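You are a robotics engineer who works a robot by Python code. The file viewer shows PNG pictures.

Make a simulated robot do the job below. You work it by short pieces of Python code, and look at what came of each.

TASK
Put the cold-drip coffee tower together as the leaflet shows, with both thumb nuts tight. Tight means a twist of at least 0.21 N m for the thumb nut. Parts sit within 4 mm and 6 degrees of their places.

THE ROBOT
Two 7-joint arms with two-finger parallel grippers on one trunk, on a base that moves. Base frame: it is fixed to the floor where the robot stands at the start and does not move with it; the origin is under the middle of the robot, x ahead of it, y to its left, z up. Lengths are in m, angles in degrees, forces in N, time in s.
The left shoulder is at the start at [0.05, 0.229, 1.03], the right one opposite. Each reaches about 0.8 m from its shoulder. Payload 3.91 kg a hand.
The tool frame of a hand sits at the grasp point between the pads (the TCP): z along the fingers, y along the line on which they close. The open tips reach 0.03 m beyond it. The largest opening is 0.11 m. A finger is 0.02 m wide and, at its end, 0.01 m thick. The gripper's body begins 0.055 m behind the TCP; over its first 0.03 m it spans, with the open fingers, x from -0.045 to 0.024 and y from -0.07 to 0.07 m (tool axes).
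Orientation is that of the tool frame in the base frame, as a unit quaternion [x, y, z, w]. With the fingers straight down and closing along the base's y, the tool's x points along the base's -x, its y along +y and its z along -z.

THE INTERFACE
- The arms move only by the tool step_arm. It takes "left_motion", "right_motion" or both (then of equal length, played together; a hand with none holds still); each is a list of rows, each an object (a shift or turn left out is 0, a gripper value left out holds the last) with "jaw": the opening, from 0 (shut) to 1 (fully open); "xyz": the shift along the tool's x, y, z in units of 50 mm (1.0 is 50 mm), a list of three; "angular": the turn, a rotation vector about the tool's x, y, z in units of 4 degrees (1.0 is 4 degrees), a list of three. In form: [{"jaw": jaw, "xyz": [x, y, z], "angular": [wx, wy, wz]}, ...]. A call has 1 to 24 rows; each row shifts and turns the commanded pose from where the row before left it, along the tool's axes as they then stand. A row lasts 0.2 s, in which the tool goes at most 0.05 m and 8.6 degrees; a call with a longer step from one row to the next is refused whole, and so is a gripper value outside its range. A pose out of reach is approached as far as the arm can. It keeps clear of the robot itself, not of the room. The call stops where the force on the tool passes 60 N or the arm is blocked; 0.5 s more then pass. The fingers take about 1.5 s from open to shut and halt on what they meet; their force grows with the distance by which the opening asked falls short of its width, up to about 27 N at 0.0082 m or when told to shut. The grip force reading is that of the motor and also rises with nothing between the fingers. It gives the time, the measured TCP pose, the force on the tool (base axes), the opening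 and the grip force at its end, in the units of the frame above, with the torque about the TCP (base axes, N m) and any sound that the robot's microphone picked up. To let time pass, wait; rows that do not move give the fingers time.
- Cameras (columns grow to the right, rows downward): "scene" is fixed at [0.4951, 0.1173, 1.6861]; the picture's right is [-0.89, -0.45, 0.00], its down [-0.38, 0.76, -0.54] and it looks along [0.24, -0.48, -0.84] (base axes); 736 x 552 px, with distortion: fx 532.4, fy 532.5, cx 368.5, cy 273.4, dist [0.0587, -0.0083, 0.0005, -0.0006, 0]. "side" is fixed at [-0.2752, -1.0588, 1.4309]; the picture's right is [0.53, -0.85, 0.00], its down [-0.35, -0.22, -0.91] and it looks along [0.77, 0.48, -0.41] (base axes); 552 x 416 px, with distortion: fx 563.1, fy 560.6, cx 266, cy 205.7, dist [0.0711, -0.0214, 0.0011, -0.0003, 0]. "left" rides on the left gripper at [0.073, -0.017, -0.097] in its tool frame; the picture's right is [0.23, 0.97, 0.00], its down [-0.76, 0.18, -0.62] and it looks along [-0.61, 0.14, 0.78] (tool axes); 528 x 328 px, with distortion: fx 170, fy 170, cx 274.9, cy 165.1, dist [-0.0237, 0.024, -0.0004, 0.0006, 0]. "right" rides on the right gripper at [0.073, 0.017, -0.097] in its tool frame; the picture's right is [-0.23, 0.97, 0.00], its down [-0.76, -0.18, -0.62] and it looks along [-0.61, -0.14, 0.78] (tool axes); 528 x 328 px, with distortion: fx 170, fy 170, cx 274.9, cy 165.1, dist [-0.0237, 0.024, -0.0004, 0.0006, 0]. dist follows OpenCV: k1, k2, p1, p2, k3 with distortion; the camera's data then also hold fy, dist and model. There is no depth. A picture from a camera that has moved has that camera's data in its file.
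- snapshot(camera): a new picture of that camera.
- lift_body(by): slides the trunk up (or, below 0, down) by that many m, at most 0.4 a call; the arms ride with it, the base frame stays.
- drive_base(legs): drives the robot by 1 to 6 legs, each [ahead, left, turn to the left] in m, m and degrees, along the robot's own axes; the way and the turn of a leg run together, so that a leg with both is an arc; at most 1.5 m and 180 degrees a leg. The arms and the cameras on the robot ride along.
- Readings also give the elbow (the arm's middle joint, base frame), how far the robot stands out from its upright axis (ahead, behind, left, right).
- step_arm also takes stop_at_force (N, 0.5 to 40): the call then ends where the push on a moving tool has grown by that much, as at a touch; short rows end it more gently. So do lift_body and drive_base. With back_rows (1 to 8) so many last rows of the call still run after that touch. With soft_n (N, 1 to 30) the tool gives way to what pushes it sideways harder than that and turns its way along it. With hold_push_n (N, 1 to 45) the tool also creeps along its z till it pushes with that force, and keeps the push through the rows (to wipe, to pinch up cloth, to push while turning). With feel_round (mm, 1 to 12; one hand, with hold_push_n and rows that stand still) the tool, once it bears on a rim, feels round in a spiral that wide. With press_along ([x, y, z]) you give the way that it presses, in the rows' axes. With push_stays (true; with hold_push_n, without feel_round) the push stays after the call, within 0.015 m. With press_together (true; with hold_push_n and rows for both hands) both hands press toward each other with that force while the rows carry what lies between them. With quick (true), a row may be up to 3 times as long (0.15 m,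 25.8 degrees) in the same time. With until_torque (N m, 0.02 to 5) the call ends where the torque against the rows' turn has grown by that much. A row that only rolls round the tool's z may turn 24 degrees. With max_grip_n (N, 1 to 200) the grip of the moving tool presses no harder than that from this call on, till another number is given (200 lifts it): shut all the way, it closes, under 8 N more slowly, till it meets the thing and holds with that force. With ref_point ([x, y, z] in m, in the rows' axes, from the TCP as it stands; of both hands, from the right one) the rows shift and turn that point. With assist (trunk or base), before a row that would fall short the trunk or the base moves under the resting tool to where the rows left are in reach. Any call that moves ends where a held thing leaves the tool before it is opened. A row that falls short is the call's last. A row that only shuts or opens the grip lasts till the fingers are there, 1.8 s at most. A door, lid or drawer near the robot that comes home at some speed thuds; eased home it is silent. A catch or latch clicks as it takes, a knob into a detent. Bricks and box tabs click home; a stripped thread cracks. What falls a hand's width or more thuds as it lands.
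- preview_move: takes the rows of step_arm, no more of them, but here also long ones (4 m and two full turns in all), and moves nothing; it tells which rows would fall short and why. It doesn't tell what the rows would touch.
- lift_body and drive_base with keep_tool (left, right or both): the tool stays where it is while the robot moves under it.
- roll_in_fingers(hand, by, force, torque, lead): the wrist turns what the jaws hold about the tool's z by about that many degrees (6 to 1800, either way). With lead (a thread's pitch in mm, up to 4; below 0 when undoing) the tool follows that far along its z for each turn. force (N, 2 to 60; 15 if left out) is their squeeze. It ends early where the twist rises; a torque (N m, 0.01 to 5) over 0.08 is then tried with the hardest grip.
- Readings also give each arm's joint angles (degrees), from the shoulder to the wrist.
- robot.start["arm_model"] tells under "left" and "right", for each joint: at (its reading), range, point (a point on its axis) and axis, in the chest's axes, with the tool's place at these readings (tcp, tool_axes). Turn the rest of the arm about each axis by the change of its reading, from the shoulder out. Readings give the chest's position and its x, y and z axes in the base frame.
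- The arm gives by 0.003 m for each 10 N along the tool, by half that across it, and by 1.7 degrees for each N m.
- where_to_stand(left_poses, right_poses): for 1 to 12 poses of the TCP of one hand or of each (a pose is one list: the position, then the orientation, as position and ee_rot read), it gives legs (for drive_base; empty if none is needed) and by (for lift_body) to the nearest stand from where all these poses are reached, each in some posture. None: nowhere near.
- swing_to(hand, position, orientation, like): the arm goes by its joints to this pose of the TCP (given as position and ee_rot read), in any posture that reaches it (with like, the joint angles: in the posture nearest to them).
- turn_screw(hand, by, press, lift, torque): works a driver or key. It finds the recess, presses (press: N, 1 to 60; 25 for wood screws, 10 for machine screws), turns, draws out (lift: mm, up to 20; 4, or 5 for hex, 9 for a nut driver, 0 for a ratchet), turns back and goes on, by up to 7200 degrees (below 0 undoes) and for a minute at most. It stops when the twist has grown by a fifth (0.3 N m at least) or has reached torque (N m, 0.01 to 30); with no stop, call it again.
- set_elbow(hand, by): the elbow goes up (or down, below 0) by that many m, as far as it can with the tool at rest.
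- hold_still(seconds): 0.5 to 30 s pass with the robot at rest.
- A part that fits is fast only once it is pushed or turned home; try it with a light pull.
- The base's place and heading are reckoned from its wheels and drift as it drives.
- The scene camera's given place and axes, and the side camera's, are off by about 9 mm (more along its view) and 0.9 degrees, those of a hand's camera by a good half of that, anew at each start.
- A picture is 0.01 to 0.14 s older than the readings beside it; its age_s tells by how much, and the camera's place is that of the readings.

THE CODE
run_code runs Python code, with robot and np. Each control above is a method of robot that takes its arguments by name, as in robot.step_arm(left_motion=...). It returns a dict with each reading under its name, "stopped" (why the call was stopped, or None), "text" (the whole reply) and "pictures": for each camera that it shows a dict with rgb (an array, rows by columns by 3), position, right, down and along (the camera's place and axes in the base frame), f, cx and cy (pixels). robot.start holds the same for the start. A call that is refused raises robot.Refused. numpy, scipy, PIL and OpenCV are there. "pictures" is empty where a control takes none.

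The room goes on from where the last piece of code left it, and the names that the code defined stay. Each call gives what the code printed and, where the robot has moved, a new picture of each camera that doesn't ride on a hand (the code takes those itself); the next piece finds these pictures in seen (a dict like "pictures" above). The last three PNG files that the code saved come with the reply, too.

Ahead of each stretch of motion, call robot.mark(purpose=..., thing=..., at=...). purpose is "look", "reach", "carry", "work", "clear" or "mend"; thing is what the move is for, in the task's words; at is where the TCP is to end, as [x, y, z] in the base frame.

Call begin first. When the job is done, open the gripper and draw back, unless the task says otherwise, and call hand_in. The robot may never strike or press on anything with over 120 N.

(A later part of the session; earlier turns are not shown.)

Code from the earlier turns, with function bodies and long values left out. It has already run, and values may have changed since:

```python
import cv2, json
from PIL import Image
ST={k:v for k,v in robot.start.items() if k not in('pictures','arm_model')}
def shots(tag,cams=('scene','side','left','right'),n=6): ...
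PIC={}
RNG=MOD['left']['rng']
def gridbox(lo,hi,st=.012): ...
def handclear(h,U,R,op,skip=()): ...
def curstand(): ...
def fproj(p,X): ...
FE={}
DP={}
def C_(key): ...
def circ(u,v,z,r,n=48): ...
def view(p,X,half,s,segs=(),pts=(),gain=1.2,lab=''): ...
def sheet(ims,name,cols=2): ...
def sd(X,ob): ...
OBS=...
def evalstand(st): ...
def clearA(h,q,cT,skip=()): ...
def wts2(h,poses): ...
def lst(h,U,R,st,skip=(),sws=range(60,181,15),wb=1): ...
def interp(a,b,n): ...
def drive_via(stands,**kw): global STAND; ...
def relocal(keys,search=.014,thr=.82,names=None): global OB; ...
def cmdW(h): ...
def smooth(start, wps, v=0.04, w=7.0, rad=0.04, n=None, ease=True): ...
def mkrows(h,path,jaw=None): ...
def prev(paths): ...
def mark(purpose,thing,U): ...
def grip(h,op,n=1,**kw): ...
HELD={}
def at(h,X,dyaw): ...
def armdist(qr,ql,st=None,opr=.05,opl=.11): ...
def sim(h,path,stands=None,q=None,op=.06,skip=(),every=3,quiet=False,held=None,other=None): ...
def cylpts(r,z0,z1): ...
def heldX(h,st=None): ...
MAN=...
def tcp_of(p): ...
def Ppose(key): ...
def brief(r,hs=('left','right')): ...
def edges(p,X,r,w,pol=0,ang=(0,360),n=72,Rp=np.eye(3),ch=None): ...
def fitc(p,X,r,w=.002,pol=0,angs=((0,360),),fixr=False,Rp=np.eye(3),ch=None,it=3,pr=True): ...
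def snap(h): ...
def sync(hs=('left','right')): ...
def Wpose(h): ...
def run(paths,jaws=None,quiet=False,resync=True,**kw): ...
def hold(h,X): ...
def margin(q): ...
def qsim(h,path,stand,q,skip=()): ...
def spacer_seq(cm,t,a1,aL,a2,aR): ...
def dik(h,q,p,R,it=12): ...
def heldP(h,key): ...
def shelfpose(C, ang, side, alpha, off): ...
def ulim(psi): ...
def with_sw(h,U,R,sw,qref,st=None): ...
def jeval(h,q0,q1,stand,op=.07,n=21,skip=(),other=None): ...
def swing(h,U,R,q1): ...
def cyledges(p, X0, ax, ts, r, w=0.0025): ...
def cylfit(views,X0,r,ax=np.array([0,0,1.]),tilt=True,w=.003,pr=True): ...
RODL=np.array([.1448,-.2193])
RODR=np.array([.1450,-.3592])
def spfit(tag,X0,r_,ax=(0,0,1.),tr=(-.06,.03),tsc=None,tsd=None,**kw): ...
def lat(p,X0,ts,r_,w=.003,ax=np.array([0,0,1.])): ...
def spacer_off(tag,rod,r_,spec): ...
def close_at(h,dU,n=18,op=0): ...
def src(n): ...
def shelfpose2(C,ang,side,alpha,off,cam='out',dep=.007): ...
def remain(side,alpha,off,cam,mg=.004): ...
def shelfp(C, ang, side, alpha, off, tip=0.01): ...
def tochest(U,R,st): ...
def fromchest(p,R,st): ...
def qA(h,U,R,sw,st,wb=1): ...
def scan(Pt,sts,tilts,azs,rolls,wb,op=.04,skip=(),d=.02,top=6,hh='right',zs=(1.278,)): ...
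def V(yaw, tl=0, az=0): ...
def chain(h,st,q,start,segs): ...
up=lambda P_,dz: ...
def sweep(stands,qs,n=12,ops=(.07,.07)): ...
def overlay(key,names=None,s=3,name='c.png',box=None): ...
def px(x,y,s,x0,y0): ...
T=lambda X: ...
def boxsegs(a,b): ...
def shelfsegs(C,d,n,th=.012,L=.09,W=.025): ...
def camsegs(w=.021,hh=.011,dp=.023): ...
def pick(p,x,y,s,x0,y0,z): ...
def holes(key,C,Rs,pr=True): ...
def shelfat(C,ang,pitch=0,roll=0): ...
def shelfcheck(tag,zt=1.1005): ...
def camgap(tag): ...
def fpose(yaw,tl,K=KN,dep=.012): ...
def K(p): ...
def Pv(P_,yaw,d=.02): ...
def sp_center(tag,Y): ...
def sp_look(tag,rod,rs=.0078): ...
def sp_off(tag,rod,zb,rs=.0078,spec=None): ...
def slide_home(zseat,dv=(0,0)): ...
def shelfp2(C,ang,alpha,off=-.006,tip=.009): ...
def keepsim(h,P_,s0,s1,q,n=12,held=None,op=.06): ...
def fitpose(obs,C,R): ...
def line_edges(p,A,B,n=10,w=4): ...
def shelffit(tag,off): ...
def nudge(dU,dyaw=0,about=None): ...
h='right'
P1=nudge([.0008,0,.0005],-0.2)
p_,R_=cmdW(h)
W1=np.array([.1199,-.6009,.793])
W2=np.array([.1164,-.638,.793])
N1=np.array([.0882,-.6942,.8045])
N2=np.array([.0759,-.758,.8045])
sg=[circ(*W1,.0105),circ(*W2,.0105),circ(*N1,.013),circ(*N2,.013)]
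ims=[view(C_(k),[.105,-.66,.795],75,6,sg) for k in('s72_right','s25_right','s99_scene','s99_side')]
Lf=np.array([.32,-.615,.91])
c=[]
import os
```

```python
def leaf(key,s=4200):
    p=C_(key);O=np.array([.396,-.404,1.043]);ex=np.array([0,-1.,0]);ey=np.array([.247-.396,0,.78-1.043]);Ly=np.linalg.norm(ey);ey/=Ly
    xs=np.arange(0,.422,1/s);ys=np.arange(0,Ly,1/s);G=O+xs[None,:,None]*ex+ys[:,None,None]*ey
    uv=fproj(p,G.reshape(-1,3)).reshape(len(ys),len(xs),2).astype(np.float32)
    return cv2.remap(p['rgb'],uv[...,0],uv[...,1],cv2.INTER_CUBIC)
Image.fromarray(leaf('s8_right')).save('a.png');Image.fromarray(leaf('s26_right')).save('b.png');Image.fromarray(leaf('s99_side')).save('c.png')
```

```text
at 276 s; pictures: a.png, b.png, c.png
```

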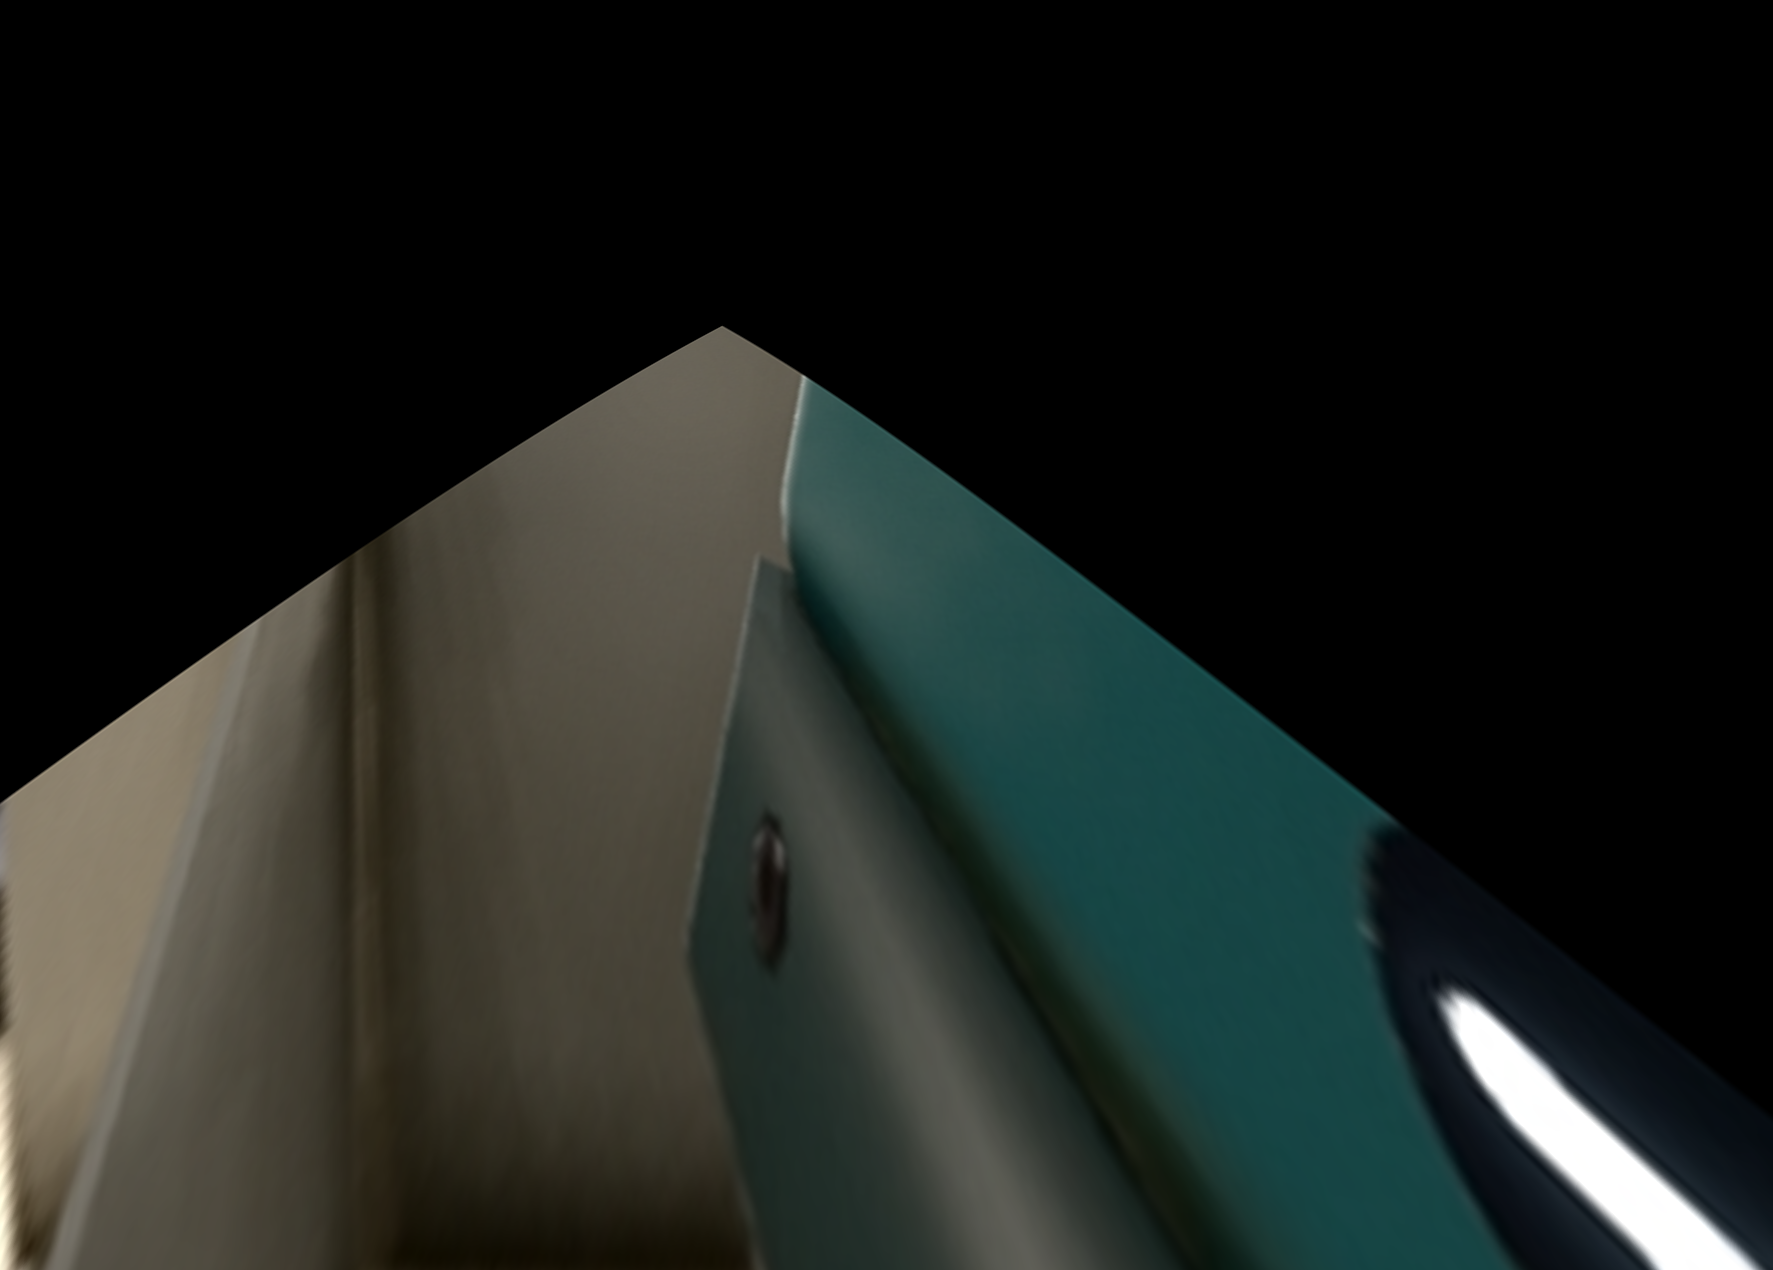

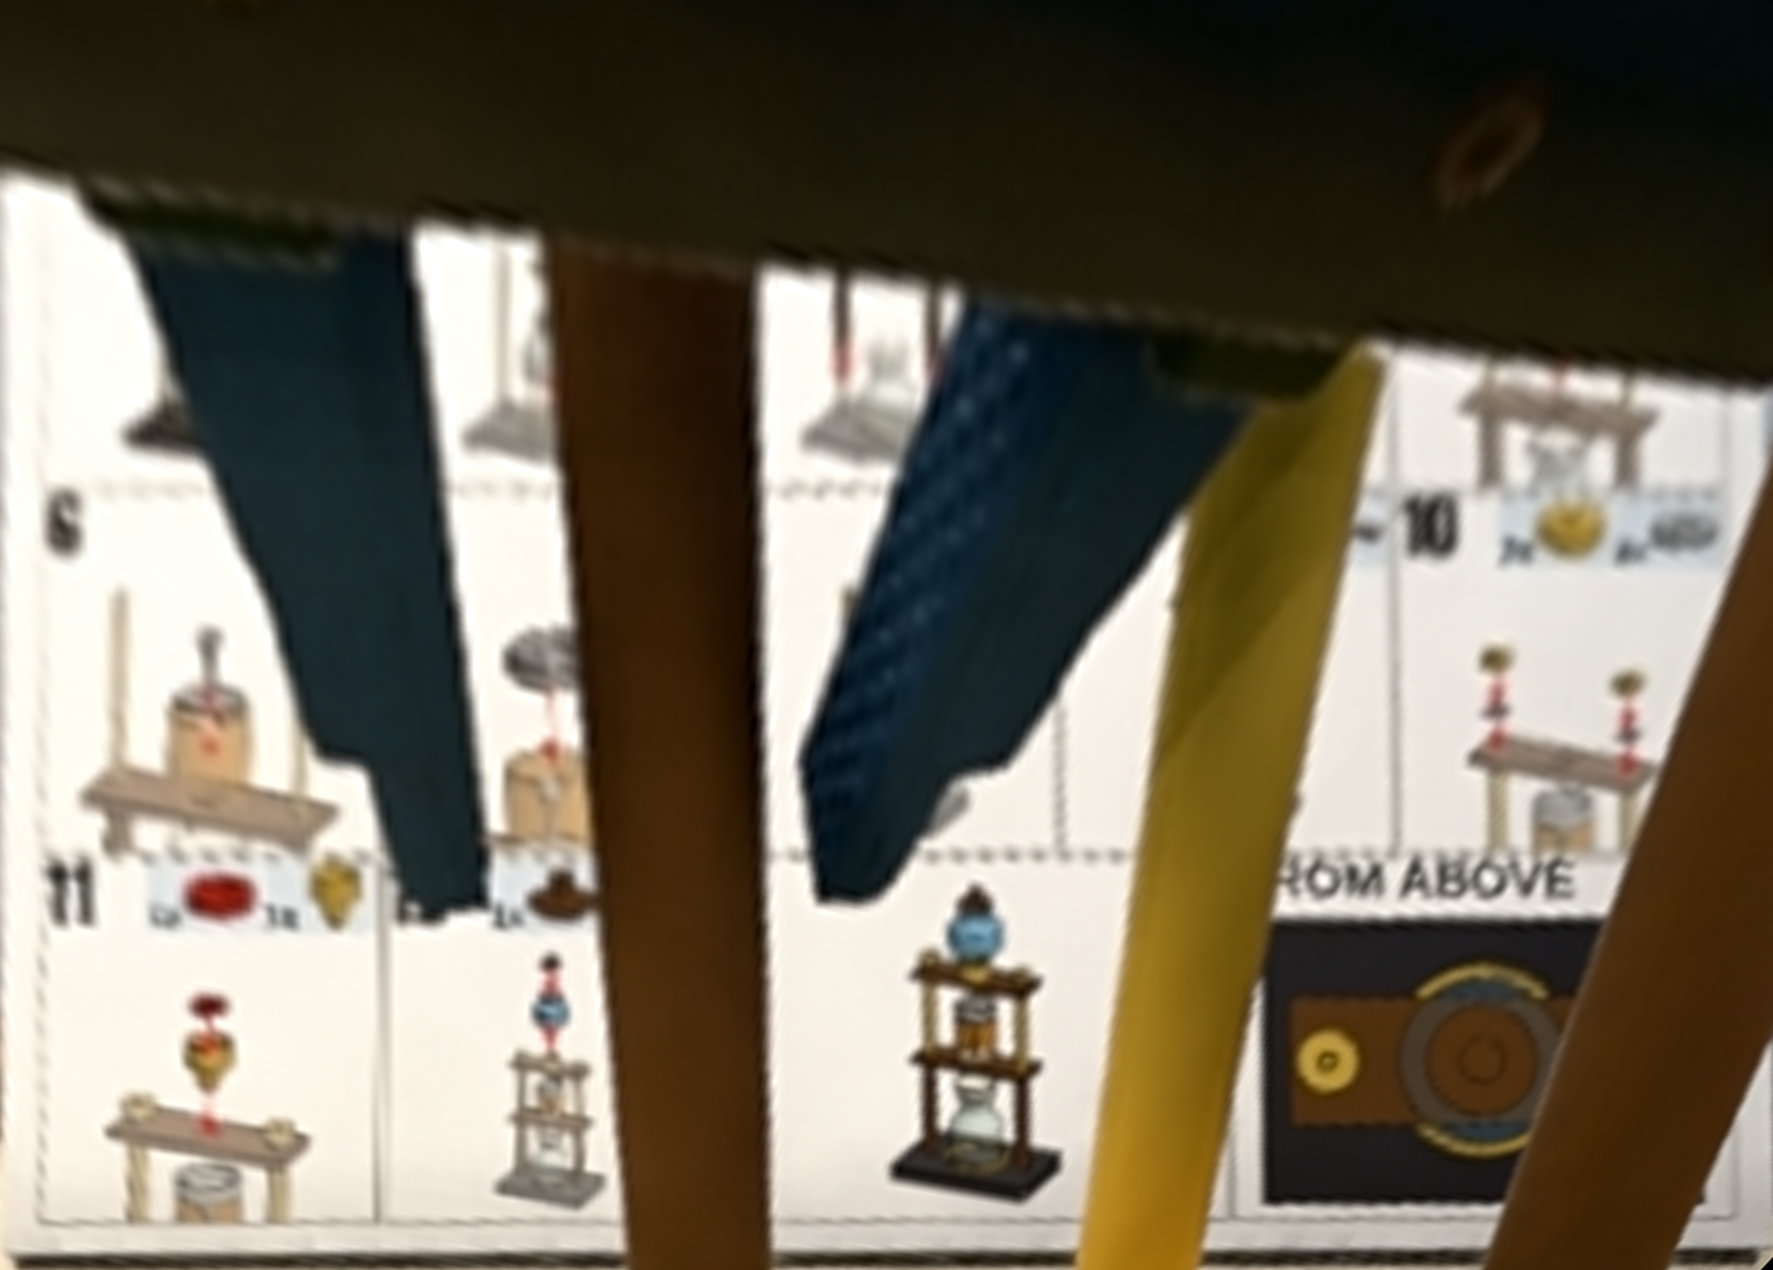

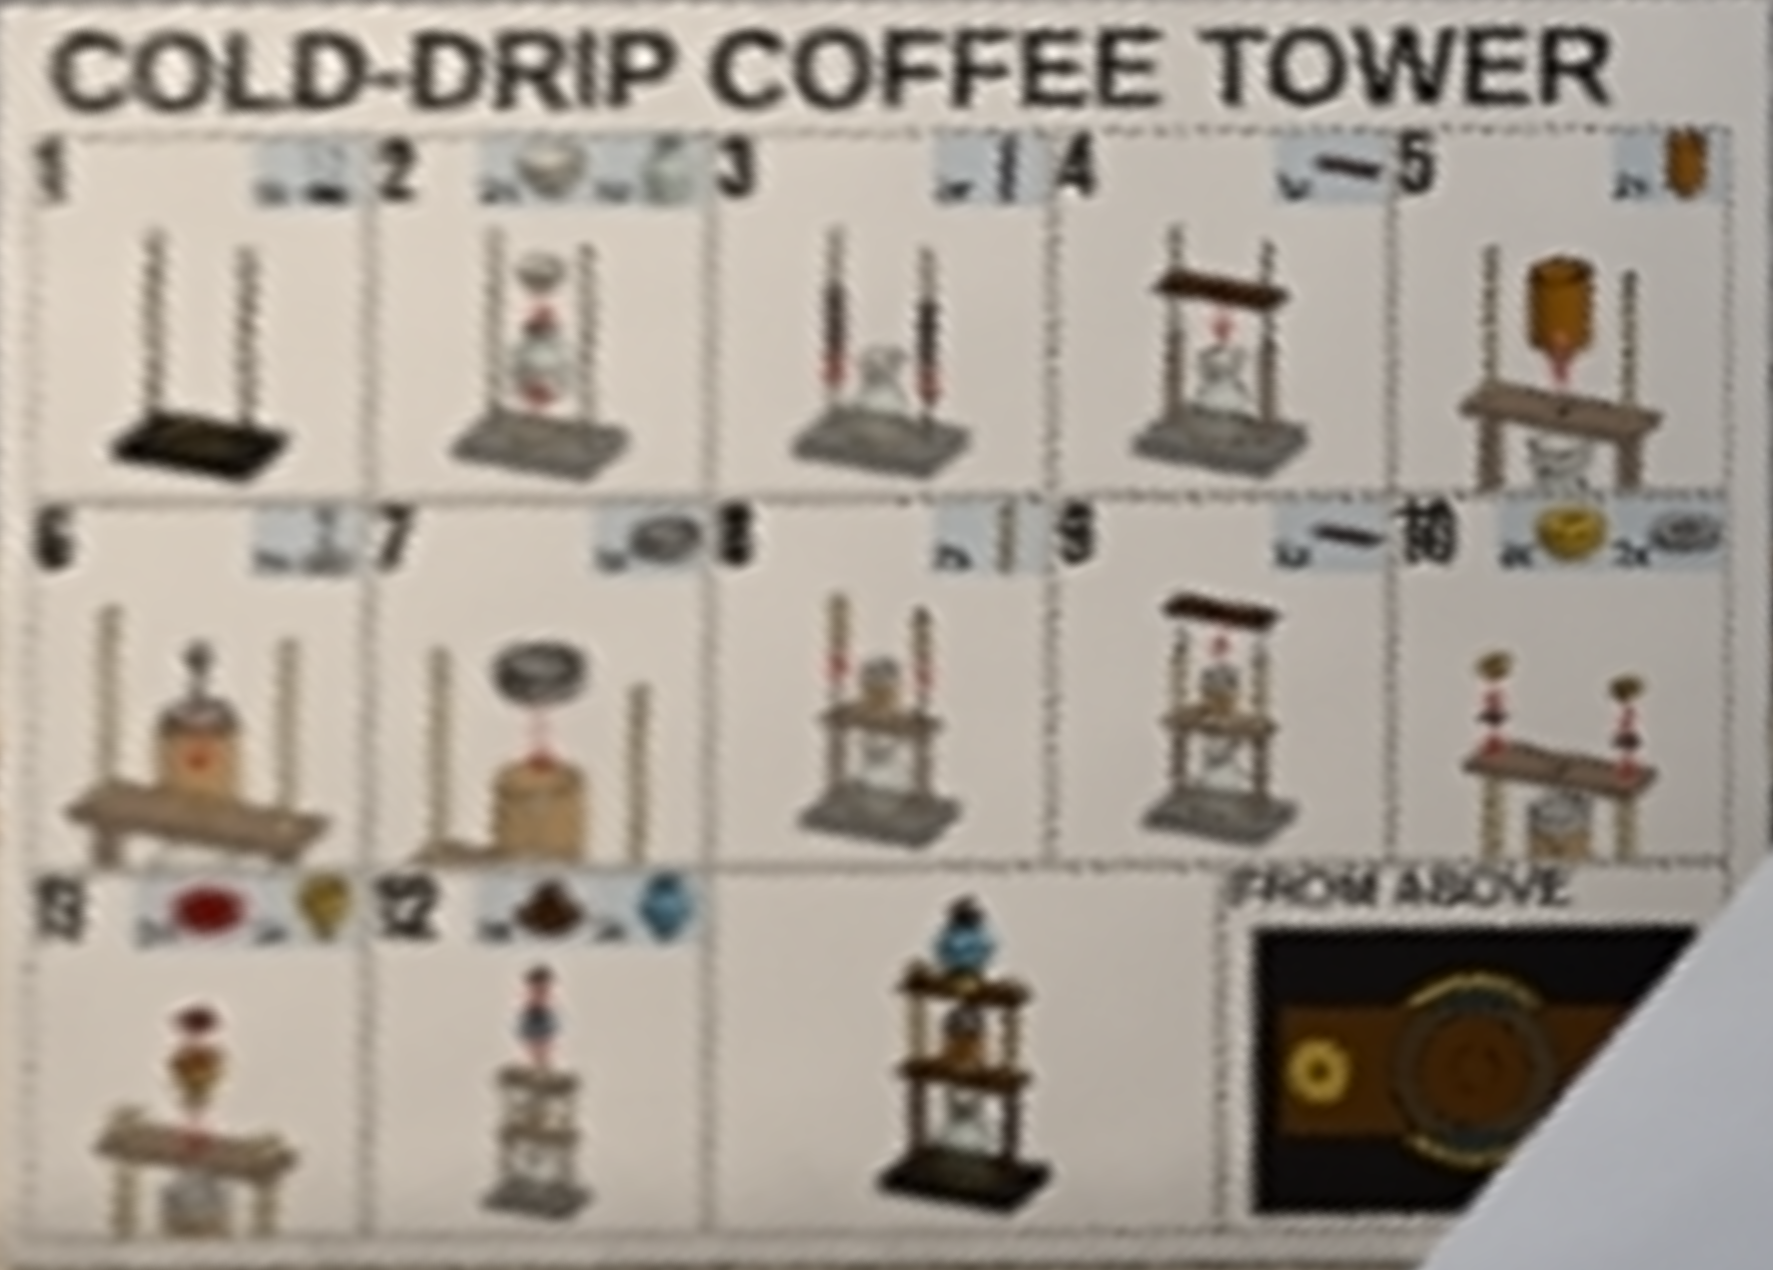

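```python
p=C_('s99_scene');p2=C_('s99_side')
for nm,a,b in(('b1',[(302,1510),(328,1492),(392,1548),(368,1566)],[(1113,1281),(1186,1256),(1200,1264),(1127,1291)]),('b2',[(423,1414),(448,1397),(512,1448),(490,1467)],[])):
    print(nm,[pick(p,x,y-906,6,446,154,.796).round(4) for x,y in a],[pick(p2,x-906,y-906,6,212,229,.796).round(4) for x,y in b])
p3=C_('s72_right')
print([pick(p3,x,y,6,207,-13,.796).round(4) for x,y in((556,465),(603,507),(732,350),(682,297),(782,682),(820,720))])
for z in(.792,.794,.796):
  for Wc in(W1,W2):
    for k in('s72_right','s25_right','s83_right','s99_scene','s99_side'):
        try: fitc(C_(k),[*Wc[:2],z],.004,.002,pol=0)
        except Exception as e: print(k,e)
print({k:v['X'].round(4) for k,v in FE.items() if v['X'][1]<-.5 and v['X'][0]<.22})
```

```text
b1 [array([ 0.0952, -0.5734,  0.796 ]), array([ 0.0946, -0.5852,  0.796 ]), array([ 0.0659, -0.5845,  0.796 ]), array([ 0.0662, -0.5733,  0.796 ])] [array([ 0.0648, -0.5777,  0.796 ]), array([ 0.093 , -0.5792,  0.796 ]), array([ 0.094 , -0.5859,  0.796 ]), array([ 0.0654, -0.5852,  0.796 ])]
b2 [array([ 0.0957, -0.6331,  0.796 ]), array([ 0.095 , -0.6448,  0.796 ]), array([ 0.0672, -0.645 ,  0.796 ]), array([ 0.0667, -0.6335,  0.796 ])] []
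[array([ 0.0954, -0.6445,  0.796 ]), array([ 0.095 , -0.6337,  0.796 ]), array([ 0.0661, -0.6333,  0.796 ]), array([ 0.0665, -0.6447,  0.796 ]), array([ 0.0949, -0.5851,  0.796 ]), array([ 0.095 , -0.5733,  0.796 ])]
   fit s72 right [ 0.1199 -0.6008  0.792 ] r 0.0044 mad mm 0.08 72
   fit s25 right [ 0.1219 -0.6006  0.792 ] r 0.0042 mad mm 0.08 72
   fit s83 right [ 0.1203 -0.6005  0.792 ] r 0.0045 mad mm 0.13 72
   fit s99 scene [ 0.1204 -0.6022  0.792 ] r 0.0038 mad mm 0.16 72
   fit s99 side [ 0.1208 -0.5992  0.792 ] r 0.0032 mad mm 0.24 72
   fit s72 right [ 0.1162 -0.6375  0.792 ] r 0.0044 mad mm 0.1 72
   fit s25 right [ 0.1183 -0.6381  0.792 ] r 0.0043 mad mm 0.14 72
   fit s83 right [ 0.1169 -0.6371  0.792 ] r 0.0046 mad mm 0.07 72
   fit s99 scene [ 0.117  -0.6399  0.792 ] r 0.0043 mad mm 0.14 72
   fit s99 side [ 0.118  -0.6361  0.792 ] r 0.0038 mad mm 0.09 72
   fit s72 right [ 0.1196 -0.6016  0.794 ] r 0.0044 mad mm 0.08 72
   fit s25 right [ 0.1189 -0.6008  0.794 ] r 0.0041 mad mm 0.08 72
   fit s83 right [ 0.12   -0.6021  0.794 ] r 0.0045 mad mm 0.13 72
   fit s99 scene [ 0.1197 -0.6008  0.794 ] r 0.0038 mad mm 0.16 72
   fit s99 side [ 0.119  -0.6016  0.794 ] r 0.0032 mad mm 0.25 72
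   fit s72 right [ 0.116  -0.6379  0.794 ] r 0.0044 mad mm 0.1 72
   fit s25 right [ 0.1155 -0.6378  0.794 ] r 0.0041 mad mm 0.18 72
   fit s83 right [ 0.1167 -0.6384  0.794 ] r 0.0045 mad mm 0.07 72
   fit s99 scene [ 0.1163 -0.6384  0.794 ] r 0.0043 mad mm 0.14 72
   fit s99 side [ 0.1163 -0.6384  0.794 ] r 0.0038 mad mm 0.09 72
   fit s72 right [ 0.1194 -0.6024  0.796 ] r 0.0043 mad mm 0.08 72
   fit s25 right [ 0.116  -0.6011  0.796 ] r 0.004 mad mm 0.09 72
   fit s83 right [ 0.1197 -0.6038  0.796 ] r 0.0044 mad mm 0.13 72
   fit s99 scene [ 0.1189 -0.5994  0.796 ] r 0.0038 mad mm 0.16 72
   fit s99 side [ 0.1173 -0.604   0.796 ] r 0.0032 mad mm 0.26 72
   fit s72 right [ 0.1157 -0.6384  0.796 ] r 0.0043 mad mm 0.1 72
   fit s25 right [ 0.1126 -0.6374  0.796 ] r 0.004 mad mm 0.18 72
   fit s83 right [ 0.1164 -0.6397  0.796 ] r 0.0045 mad mm 0.07 72
   fit s99 scene [ 0.1156 -0.637   0.796 ] r 0.0043 mad mm 0.14 72
   fit s99 side [ 0.1145 -0.6408  0.796 ] r 0.0038 mad mm 0.09 72
{'br1': array([ 0.1502, -0.5791,  0.9292]), 'br2': array([ 0.1509, -0.6988,  0.9293]), 'ye1': array([ 0.151 , -0.6391,  0.9074]), 'ye2': array([ 0.151 , -0.7583,  0.9068]), 'w1': array([ 0.1199, -0.6009,  0.7929]), 'w2': array([ 0.1164, -0.638 ,  0.7928]), 'n1': array([ 0.0882, -0.6942,  0.8042]), 'n2': array([ 0.0759, -0.758 ,  0.8046]), 'blk1': array([ 0.0801, -0.5784,  0.7962]), 'blk2': array([ 0.0816, -0.6403,  0.7944]), 'bdA': array([ 0.0543, -0.5489,  0.7809]), 'bdB': array([ 0.1803, -0.5468,  0.7814]), 'bdC': array([ 0.0549, -0.7976,  0.7825])}
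at 276 s; pictures: none, as the robot has not moved
```

```python
W1=np.array([.1197,-.6012,.7938]);W2=np.array([.1162,-.638,.7938])
OBS['shU']=('b',(.1159,-.37625,1.069),(.1739,-.20225,1.080))
OBS['bk1']=('b',(.066,-.5853,.78),(.0952,-.5733,.796));OBS['bk2']=('b',(.066,-.645,.78),(.0954,-.633,.796))
for i,v_ in enumerate((-.579,-.639,-.699,-.759)): OBS['pg%d'%i]=('c',.1507,v_,.0045,.78,.812)
OBS['w1']=('c',*W1[:2],.011,.78,.794);OBS['w2']=('c',*W2[:2],.011,.78,.794)
OBS['n1']=('c',.0882,-.6942,.014,.78,.805);OBS['n2']=('c',.0759,-.758,.014,.78,.805)
def fclear(P,yaw,op,skip,ztip=.7905):
    R=V(yaw);U=np.array([P[0],P[1],ztip+.03]);L=[]
    for g in(1,-1): L+=[gridbox((-.01,op/2,.02),(.01,op/2+.01,.03),.002)*[1,g,1],gridbox((-.011,op/2,-.02),(.011,op/2+.016,.02),.002)*[1,g,1]]
    X=np.vstack(L)@R.T+U
    return min((round(float(sd(X,ob).min()),4),k) for k,ob in OBS.items() if k not in skip+('table',))
for yaw in range(-180,-60,10):
    print(yaw,fclear(W1,yaw,.031,('w1',)),fclear(W2,yaw,.031,('w2',)),'| other gone',fclear(W1,yaw,.031,('w1','w2')),fclear(W2,yaw,.031,('w2','w1')),handclear(h,np.array([*W1[:2],.8205]),V(yaw),.031,('table','w1','w2','bk1','bk2','pg0','pg1'))[0])
```

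```text
-180 (0.0003, 'w2') (0.0003, 'w1') | other gone (0.014, 'bk2') (0.0137, 'bk2') (0.053, 'n1')
-170 (-0.0009, 'w2') (-0.0009, 'w1') | other gone (0.0094, 'bk1') (0.0119, 'bk2') (0.053, 'n1')
-160 (-0.0012, 'w2') (-0.0012, 'w1') | other gone (0.0056, 'bk1') (0.0087, 'bk2') (0.055, 'n1')
-150 (0.0013, 'w2') (0.0013, 'w1') | other gone (0.0031, 'bk1') (0.0056, 'bk2') (0.058, 'n1')
-140 (0.0025, 'bk1') (0.0027, 'bk2') | other gone (0.0025, 'bk1') (0.0027, 'bk2') (0.063, 'n1')
-130 (0.0035, 'bk1') (-0.0001, 'bk2') | other gone (0.0035, 'bk1') (-0.0001, 'bk2') (0.067, 'n1')
-120 (0.0037, 'bk1') (-0.0026, 'bk2') | other gone (0.0037, 'bk1') (-0.0026, 'bk2') (0.069, 'pg2')
-110 (0.003, 'bk1') (-0.0055, 'bk2') | other gone (0.003, 'bk1') (-0.0055, 'bk2') (0.073, 'pg2')
-100 (0.002, 'bk1') (-0.0054, 'bk2') | other gone (0.002, 'bk1') (-0.0054, 'bk2') (0.073, 'n1')
-90 (0.0059, 'bk1') (-0.0047, 'bk2') | other gone (0.0059, 'bk1') (-0.0047, 'bk2') (0.069, 'n1')
-80 (0.0017, 'pg0') (-0.005, 'bk2') | other gone (0.0017, 'pg0') (-0.005, 'bk2') (0.064, 'n1')
-70 (0.0008, 'pg0') (-0.0055, 'bk2') | other gone (0.0008, 'pg0') (-0.0055, 'bk2') (0.059, 'n1')
at 276 s; pictures: none, as the robot has not moved
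```

```python
q0=np.array(ST['right_joint angles'],float);st=curstand();print(st,q0)
c0=cmdW(h)
RL=np.array([*RODL,1.1005]);RR_=np.array([*RODR,1.1005])
def over(P,yaw,z): return (np.array([P[0],P[1],z]),V(yaw))
sk=('w1','w2','n1','n2','rodL','rodR','shU','yeL','yeR')
for yl,yr in((-90,-110),(-110,-125),(-70,-90)):
  print(yl,yr)
  segs=[('to w1',[up(c0,.06),(np.array([.125,-.5,1.14]),V(-115)),over(W1,-125,.93),over(W1,-125,.8205)],sk),
      ('w1->L',[over(W1,-125,.95),(np.array([.125,-.5,1.16]),V(-115)),over(RL,yl,1.16),over(RL,yl,1.11)],sk),
      ('to w2',[over(RL,yl,1.16),(np.array([.125,-.5,1.16]),V(-125)),over(W2,-155,.93),over(W2,-155,.8205)],sk),
      ('w2->R',[over(W2,-155,.95),(np.array([.125,-.5,1.16]),V(-130)),over(RR_,yr,1.16),over(RR_,yr,1.11)],sk),
      ('to n1',[over(RR_,yr,1.16),(np.array([.11,-.53,1.13]),V(-125)),over(N1,-128,.93),over(N1,-128,.823)],sk),
      ('n1->L',[over(N1,-128,.95),(np.array([.12,-.5,1.16]),V(-115)),over(RL,yl,1.16),over(RL,yl,1.12)],sk),
      ('to n2',[over(RL,yl,1.16),(np.array([.11,-.53,1.16]),V(-125)),over(N2,-128,.93),over(N2,-128,.823)],sk),
      ('n2->R',[over(N2,-128,.95),(np.array([.12,-.5,1.16]),V(-115)),over(RR_,yr,1.16),over(RR_,yr,1.12)],sk)]
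  chain(h,st,q0,c0,segs)
print(RNG)
```

```text
(np.float64(-0.301150411717242), np.float64(-0.4463052337779715), np.float64(18.287424090001085), np.float64(1.2762)) [ 94.5   9.2 -94.   80.4  94.9 -87.2  -1.8]
-90 -110
    to w1 {'clear': (0.118, 'bk1'), 'jm': 20, 'err': 0.0, 'step': 9, 'tot': 305, 'm6': 54, 'q': [66, 56, -113, 105, 62, -54, 24]} sw 109
    w1->L {'clear': (0.128, 'self'), 'jm': 20, 'err': 0.0, 'step': 10, 'tot': 350, 'm6': 57, 'q': [95, -3, -94, 64, 97, -89, -5]} sw 96
    to w2 {'clear': (0.117, 'bk2'), 'jm': 19, 'err': 0.0, 'step': 11, 'tot': 388, 'm6': 51, 'q': [67, 62, -115, 106, 62, -51, 50]} sw 113
    w2->R {'clear': (0.138, 'bk2'), 'jm': 18, 'err': 0.0, 'step': 7, 'tot': 302, 'm6': 54, 'q': [97, 24, -95, 96, 96, -88, 20]} sw 96
    to n1 {'clear': (0.126, 'bk2'), 'jm': 13, 'err': 0.0, 'step': 8, 'tot': 325, 'm6': 47, 'q': [68, 72, -119, 111, 59, -47, 20]} sw 119
    n1->L {'clear': (0.127, 'self'), 'jm': 13, 'err': 0.0, 'step': 11, 'tot': 407, 'm6': 50, 'q': [97, -3, -94, 63, 98, -89, -5]} sw 97
    to n2 {'clear': (0.081, 'counter'), 'jm': 11, 'err': 0.0, 'step': 11, 'tot': 466, 'm6': 42, 'q': [71, 81, -125, 110, 61, -42, 9]} sw 126
    n2->R {'clear': (0.088, 'counter'), 'jm': 11, 'err': 0.0, 'step': 7, 'tot': 362, 'm6': 45, 'q': [99, 24, -95, 96, 98, -88, 20]} sw 97
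-110 -125
    to w1 {'clear': (0.118, 'bk1'), 'jm': 20, 'err': 0.0, 'step': 9, 'tot': 305, 'm6': 54, 'q': [66, 56, -113, 105, 62, -54, 24]} sw 109
    w1->L {'clear': (0.127, 'self'), 'jm': 20, 'err': 0.0, 'step': 10, 'tot': 334, 'm6': 57, 'q': [96, -3, -95, 64, 98, -88, 15]} sw 98
    to w2 {'clear': (0.117, 'bk2'), 'jm': 19, 'err': 0.0, 'step': 11, 'tot': 367, 'm6': 51, 'q': [68, 62, -116, 106, 62, -51, 50]} sw 113
    w2->R {'clear': (0.138, 'bk2'), 'jm': 18, 'err': 0.0, 'step': 7, 'tot': 287, 'm6': 54, 'q': [98, 24, -96, 96, 97, -86, 35]} sw 97
    to n1 {'clear': (0.126, 'bk2'), 'jm': 13, 'err': 0.0, 'step': 8, 'tot': 321, 'm6': 47, 'q': [69, 72, -121, 111, 59, -47, 20]} sw 120
    n1->L {'clear': (0.126, 'self'), 'jm': 13, 'err': 0.0, 'step': 11, 'tot': 391, 'm6': 50, 'q': [98, -3, -96, 63, 100, -88, 14]} sw 100
    to n2 {'clear': (0.081, 'counter'), 'jm': 11, 'err': 0.0, 'step': 11, 'tot': 449, 'm6': 42, 'q': [71, 81, -126, 110, 61, -42, 9]} sw 127
    n2->R {'clear': (0.088, 'counter'), 'jm': 11, 'err': 0.0, 'step': 7, 'tot': 372, 'm6': 45, 'q': [100, 24, -96, 96, 99, -87, 35]} sw 98
-70 -90
    to w1 {'clear': (0.118, 'bk1'), 'jm': 20, 'err': 0.0, 'step': 9, 'tot': 305, 'm6': 54, 'q': [66, 56, -113, 105, 62, -54, 24]} sw 109
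    w1->L {'clear': (0.128, 'self'), 'jm': 20, 'err': 0.0, 'step': 10, 'tot': 371, 'm6': 57, 'q': [95, -3, -93, 64, 96, -89, -25]} sw 95
    to w2 {'clear': (0.117, 'bk2'), 'jm': 19, 'err': 0.0, 'step': 10, 'tot': 410, 'm6': 51, 'q': [67, 62, -115, 106, 62, -51, 50]} sw 113
    w2->R {'clear': (0.138, 'bk2'), 'jm': 18, 'err': 0.0, 'step': 7, 'tot': 325, 'm6': 54, 'q': [96, 24, -94, 96, 96, -88, 0]} sw 95
    to n1 {'clear': (0.126, 'bk2'), 'jm': 13, 'err': 0.0, 'step': 7, 'tot': 346, 'm6': 47, 'q': [68, 72, -120, 111, 59, -47, 20]} sw 120
    n1->L {'clear': (0.127, 'self'), 'jm': 13, 'err': 0.0, 'step': 11, 'tot': 430, 'm6': 50, 'q': [96, -3, -93, 63, 97, -90, -25]} sw 96
    to n2 {'clear': (0.081, 'counter'), 'jm': 11, 'err': 0.0, 'step': 11, 'tot': 485, 'm6': 42, 'q': [70, 81, -125, 110, 61, -42, 9]} sw 127
    n2->R {'clear': (0.088, 'counter'), 'jm': 11, 'err': 0.0, 'step': 7, 'tot': 382, 'm6': 45, 'q': [98, 24, -94, 96, 97, -89, 0]} sw 96
[[ -66.  170.]
 [ -23.  147.]
 [-147.  147.]
 [   2.  144.]
 [-164.  164.]
 [-115.  115.]
 [-172.  172.]]
at 276 s; pictures: none, as the robot has not moved
```

```python
c0=cmdW(h)
mark('clear','second shelf',c0[0]+[0,0,.06])
grip(h,.072)
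pa=smooth(c0,[up(c0,.075),(np.array([.128,-.49,1.15]),V(-112)),over(W1,-125,.95),over(W1,-125,.848)],v=.04,rad=.035)
n1=next(i for i,p_ in enumerate(pa) if p_[0][2]>c0[0][2]+.05)
sim(h,pa,op=.072,skip=('shU','yeL','yeR'),every=3)
jaws=[None if p_[0][1]>-.42 else .030 for p_ in pa]
mark('reach','washer',pa[-1][0])
r=run({h:pa},{h:jaws},resync=False)
shots('s100');relocal(['s100_right'])
p=C_('s100_right');U,R=Ppose('s100_right')
tp=[np.array([U+R@np.array([.01*sx,sy*(.015+.01*o_),.03]) for sx,o_ in((1,0),(1,1),(-1,1),(-1,0),(1,0))]) for sy in(1,-1)]
sheet([view(C_('s100_'+c),W1+[0,0,.01],hf,sc,[circ(*W1,.011),circ(*W1,.0044),circ(*W2,.011)]+tp) for c,hf,sc in(('right',45,7),('scene',30,10),('side',30,10))],'a.png',3)
```

```text
t 276.3 stopped: None
  right F [-0.   0.8 -0.2] M [0.02 0.03 0.02] w 0.0726 g 0.0 q [ 94   9 -94  80  95 -87  -2] sw 95
   2 [ 0.142 -0.313  1.17 ] [101  15 -90  86 101 -94   3] sw 95 err 0.0 (0.166, 'self') (0.059, 'rodR')  0.338
   5 [ 0.133 -0.428  1.157] [101  36 -91 108 101 -93  15] sw 94 err 0.0 (0.209, 'self') (0.068, 'rodR')  0.338
   8 [ 0.126 -0.517  1.101] [ 97  54 -95 121  94 -88  20] sw 93 err 0.0 (0.188, 'self') (0.124, 'rodR')  0.338
   11 [ 0.122 -0.573  1.   ] [  86   64 -103  123   79  -77   21] sw 97 err 0.0 (0.174, 'rodR') (0.158, 'pg0')  0.338
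   14 [ 0.12  -0.601  0.89 ] [  74   63 -110  115   67  -63   23] sw 104 err 0.0 (0.187, 'bk1') (0.048, 'pg1')  0.338
   16 [ 0.12  -0.601  0.848] [  69   59 -112  109   63  -58   23] sw 107 err 0.0 (0.145, 'bk1') (0.006, 'pg1')  0.338
  worst arm (0.145, 'bk1') hand (0.006, 'pg1') held (9, '') arms 0.338 err 0.0 end [  69   59 -112  109   63  -58   23] sw 107
right at [ 0.1196 -0.6015  0.8489] track err mm [-0.1 -0.3  0.9] deg [-0.28  0.19  0.21]
t 280.3 stopped: None
  right F [ 0.3 -0.3  0.2] M [ 0.01 -0.01  0.03] w 0.0305 g 0.2 q [  69   59 -111  109   64  -58   23] sw 107
stand 11 cor mm/deg [ 3.11 -4.3   0.32] +- [0.85 1.05 0.23] {'s94_right': (3, 0.07)}
at 280 s; pictures: scene, side, a.png
```

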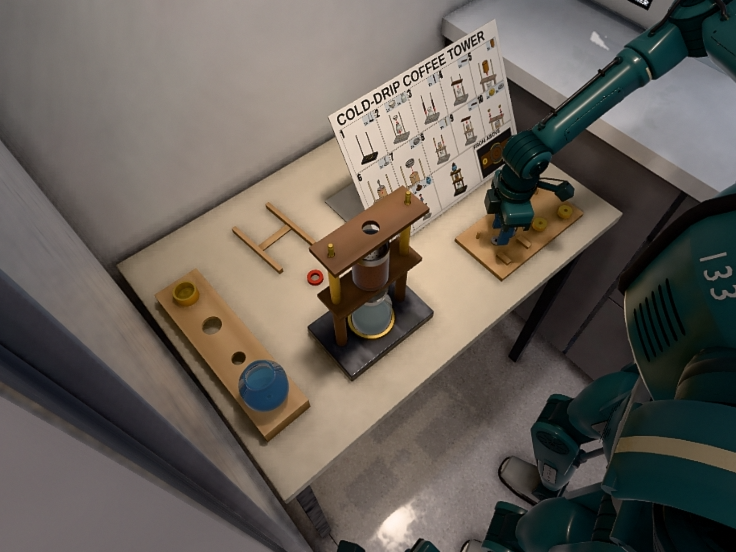

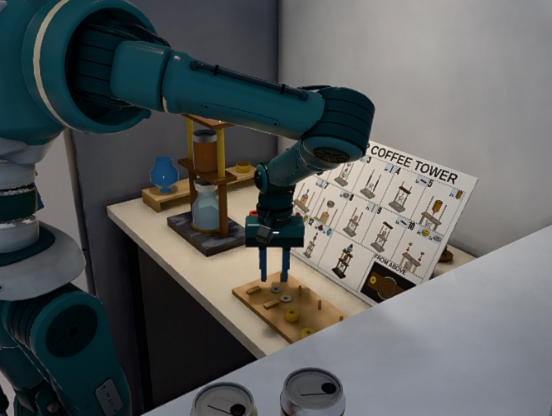

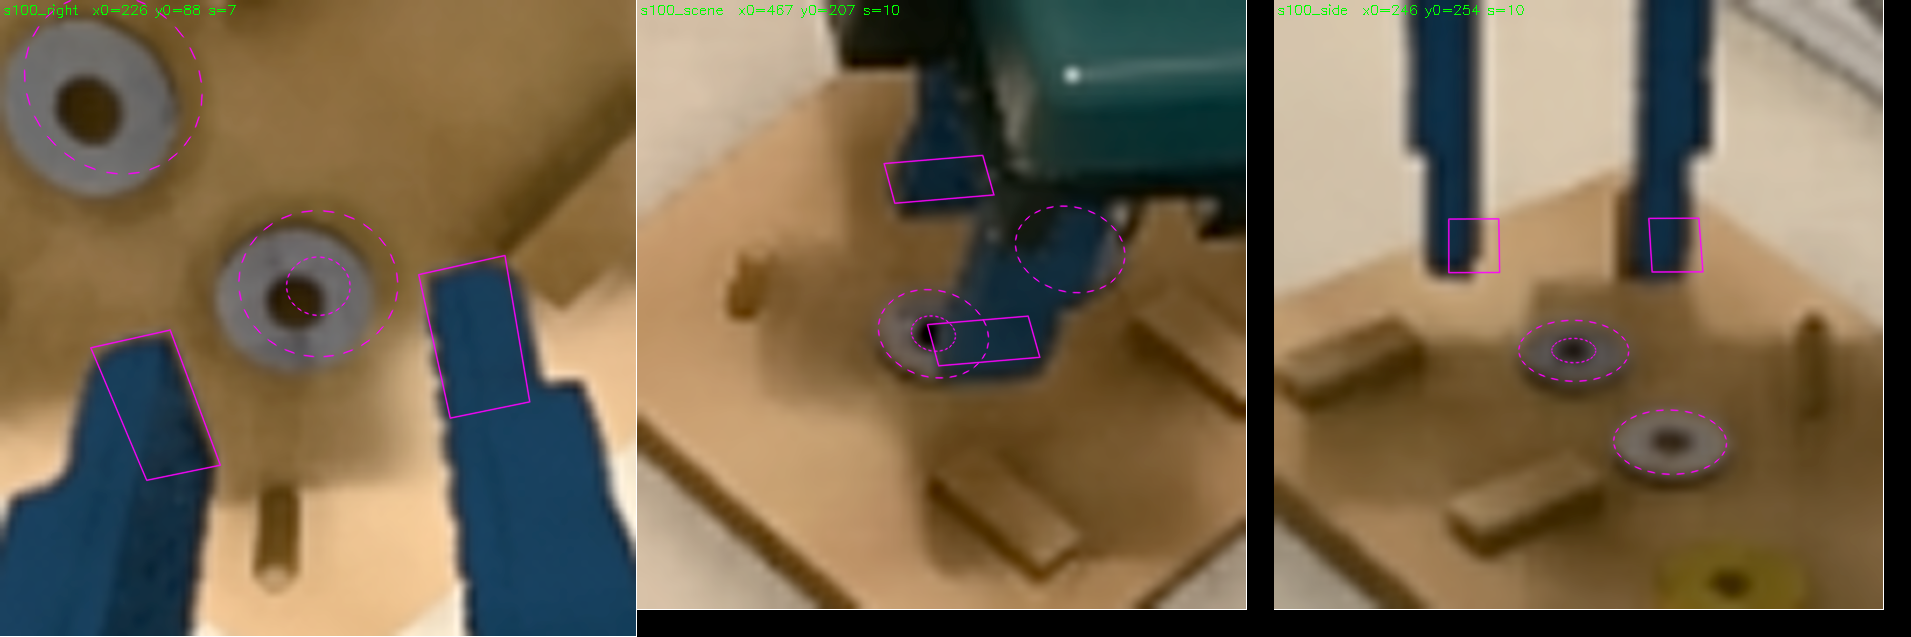

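```python
p=C_('s100_right')
a,_=fitc(p,pick(p,295,301,7,226,88,.7938),.011,.002);a2,_=fitc(p,a,.0044,.0015)
b,_=fitc(p,pick(p,89,110,7,226,88,.7938),.011,.002);b2,_=fitc(p,b,.0044,.0015)
FE['w1']['X']=W1.copy();FE['w2']['X']=W2.copy()
MAN.append(('s100_right','w1',fproj(p,a2)[0],.5));MAN.append(('s100_right','w2',fproj(p,b2)[0],.5))
relocal(['s100_right']);sync(('left',))
overlay('s100_right',3)
print(cmdW(h)[0],Wpose(h)[0],DP['s100_right']*1e3)
```

```text
fit s100 right [ 0.1239 -0.6019  0.7938] r 0.0108 mad mm 0.06 72
   fit s100 right [ 0.1237 -0.602   0.7938] r 0.0042 mad mm 0.06 72
   fit s100 right [ 0.1207 -0.6387  0.7938] r 0.0108 mad mm 0.09 72
   fit s100 right [ 0.1207 -0.6387  0.7938] r 0.0043 mad mm 0.06 72
stand 11 cor mm/deg [ 2.   -3.92 -0.19] +- [0.66 0.58 0.14] {'s100_right': (2, 0.07), 's94_right': (3, 0.52)}
Traceback (most recent call last):
  File "code207", line 8, in <module>
    overlay('s100_right',3)
    ~~~~~~~^^^^^^^^^^^^^^^^
  File "code106", line 4, in overlay
    if names and n not in names: continue
                 ^^^^^^^^^^^^^^
TypeError: argument of type 'int' is not iterable
at 280 s; pictures: none, as the robot has not moved
```

```python
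print(cmdW(h)[0],Wpose(h)[0],DP['s100_right']*1e3,Ppose('s100_right')[0])
def tipsegs(tag,op):
    U,R=Ppose(tag+'_right');return [np.array([U+R@np.array([.01*sx,sy*(op/2+.01*o_),.03]) for sx,o_ in((1,0),(1,1),(-1,1),(-1,0),(1,0))]) for sy in(1,-1)]
def look3(tag,X,segs,op=None,hf=(45,30,30),sc=(7,10,10),name='a.png',gain=1.2):
    if op is not None: segs=list(segs)+tipsegs(tag,op)
    sheet([view(C_(tag+'_'+c),X,a,b,segs,gain=gain) for c,a,b in zip(('right','scene','side'),hf,sc)],name,3)
look3('s100',W1+[0,0,.01],[circ(*W1,.011),circ(*W1,.0044),circ(*W2,.011)],.0305)
```

```text
[ 0.1159 -0.6005  0.848 ] [ 0.1158 -0.6008  0.8489] [-0.2111  0.0177  0.0124  0.056   0.1919 -0.007 ] [ 0.1158 -0.6008  0.8489]
at 280 s; pictures: a.png
```

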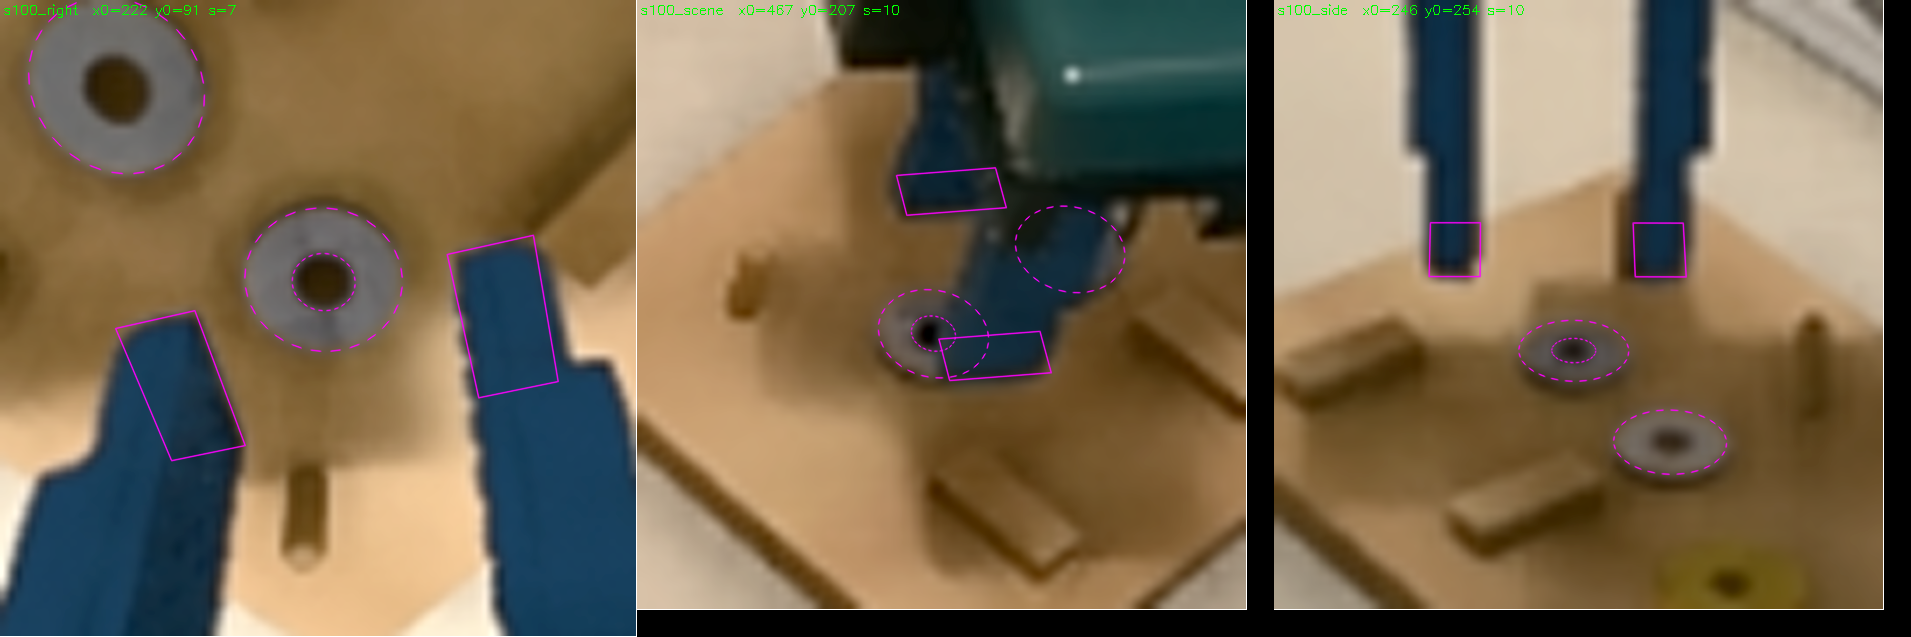

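```python
c0=cmdW(h);Rv=V(-125)
mark('reach','washer',[*W1[:2],.8205])
pa=smooth(c0,[over(W1,-125,.838),over(W1,-125,.826)],v=.012,rad=.005,ease=False)
r=run({h:pa},resync=False,quiet=True)
r=run({h:[over(W1,-125,z) for z in(.8235,.8215,.82,.8185,.817)]},stop_at_force=2,resync=False)
shots('s101')
look3('s101',W1,[circ(*W1,.0108),circ(*W1,.0043),circ(*W2,.011)],.0305,hf=(40,25,25),sc=(8,12,12))
p=C_('s101_right');a,_=fitc(p,W1,.0108,.002);U,R=Ppose('s101_right');print('washer in tool',(R.T@(a-U)*1e3).round(2))
```

```text
right at [ 0.1204 -0.6025  0.822 ] track err mm [ 0.7 -1.3  5. ] deg [-0.31  0.15 -0.25]
t 282.5 stopped: stopped in row 4 (right hand): the force on the tool changed by as much as was asked; the commanded pose now lies on the row's line, as far along as the tool got
  right F [-1.2 -0.2 -0.8] M [-0.03 -0.04 -0.01] w 0.0305 g 0.0 q [  66   56 -111  104   63  -55   22] sw 108
  > stopped in row 4 (right hand): the force on the tool changed by as much as was asked; the commanded pose now lies on the row's line, as far along as the tool got
   fit s101 right [ 0.1195 -0.6021  0.7938] r 0.0108 mad mm 0.09 72
washer in tool [ 0.04  1.   28.18]
at 282 s; pictures: scene, side, a.png
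```

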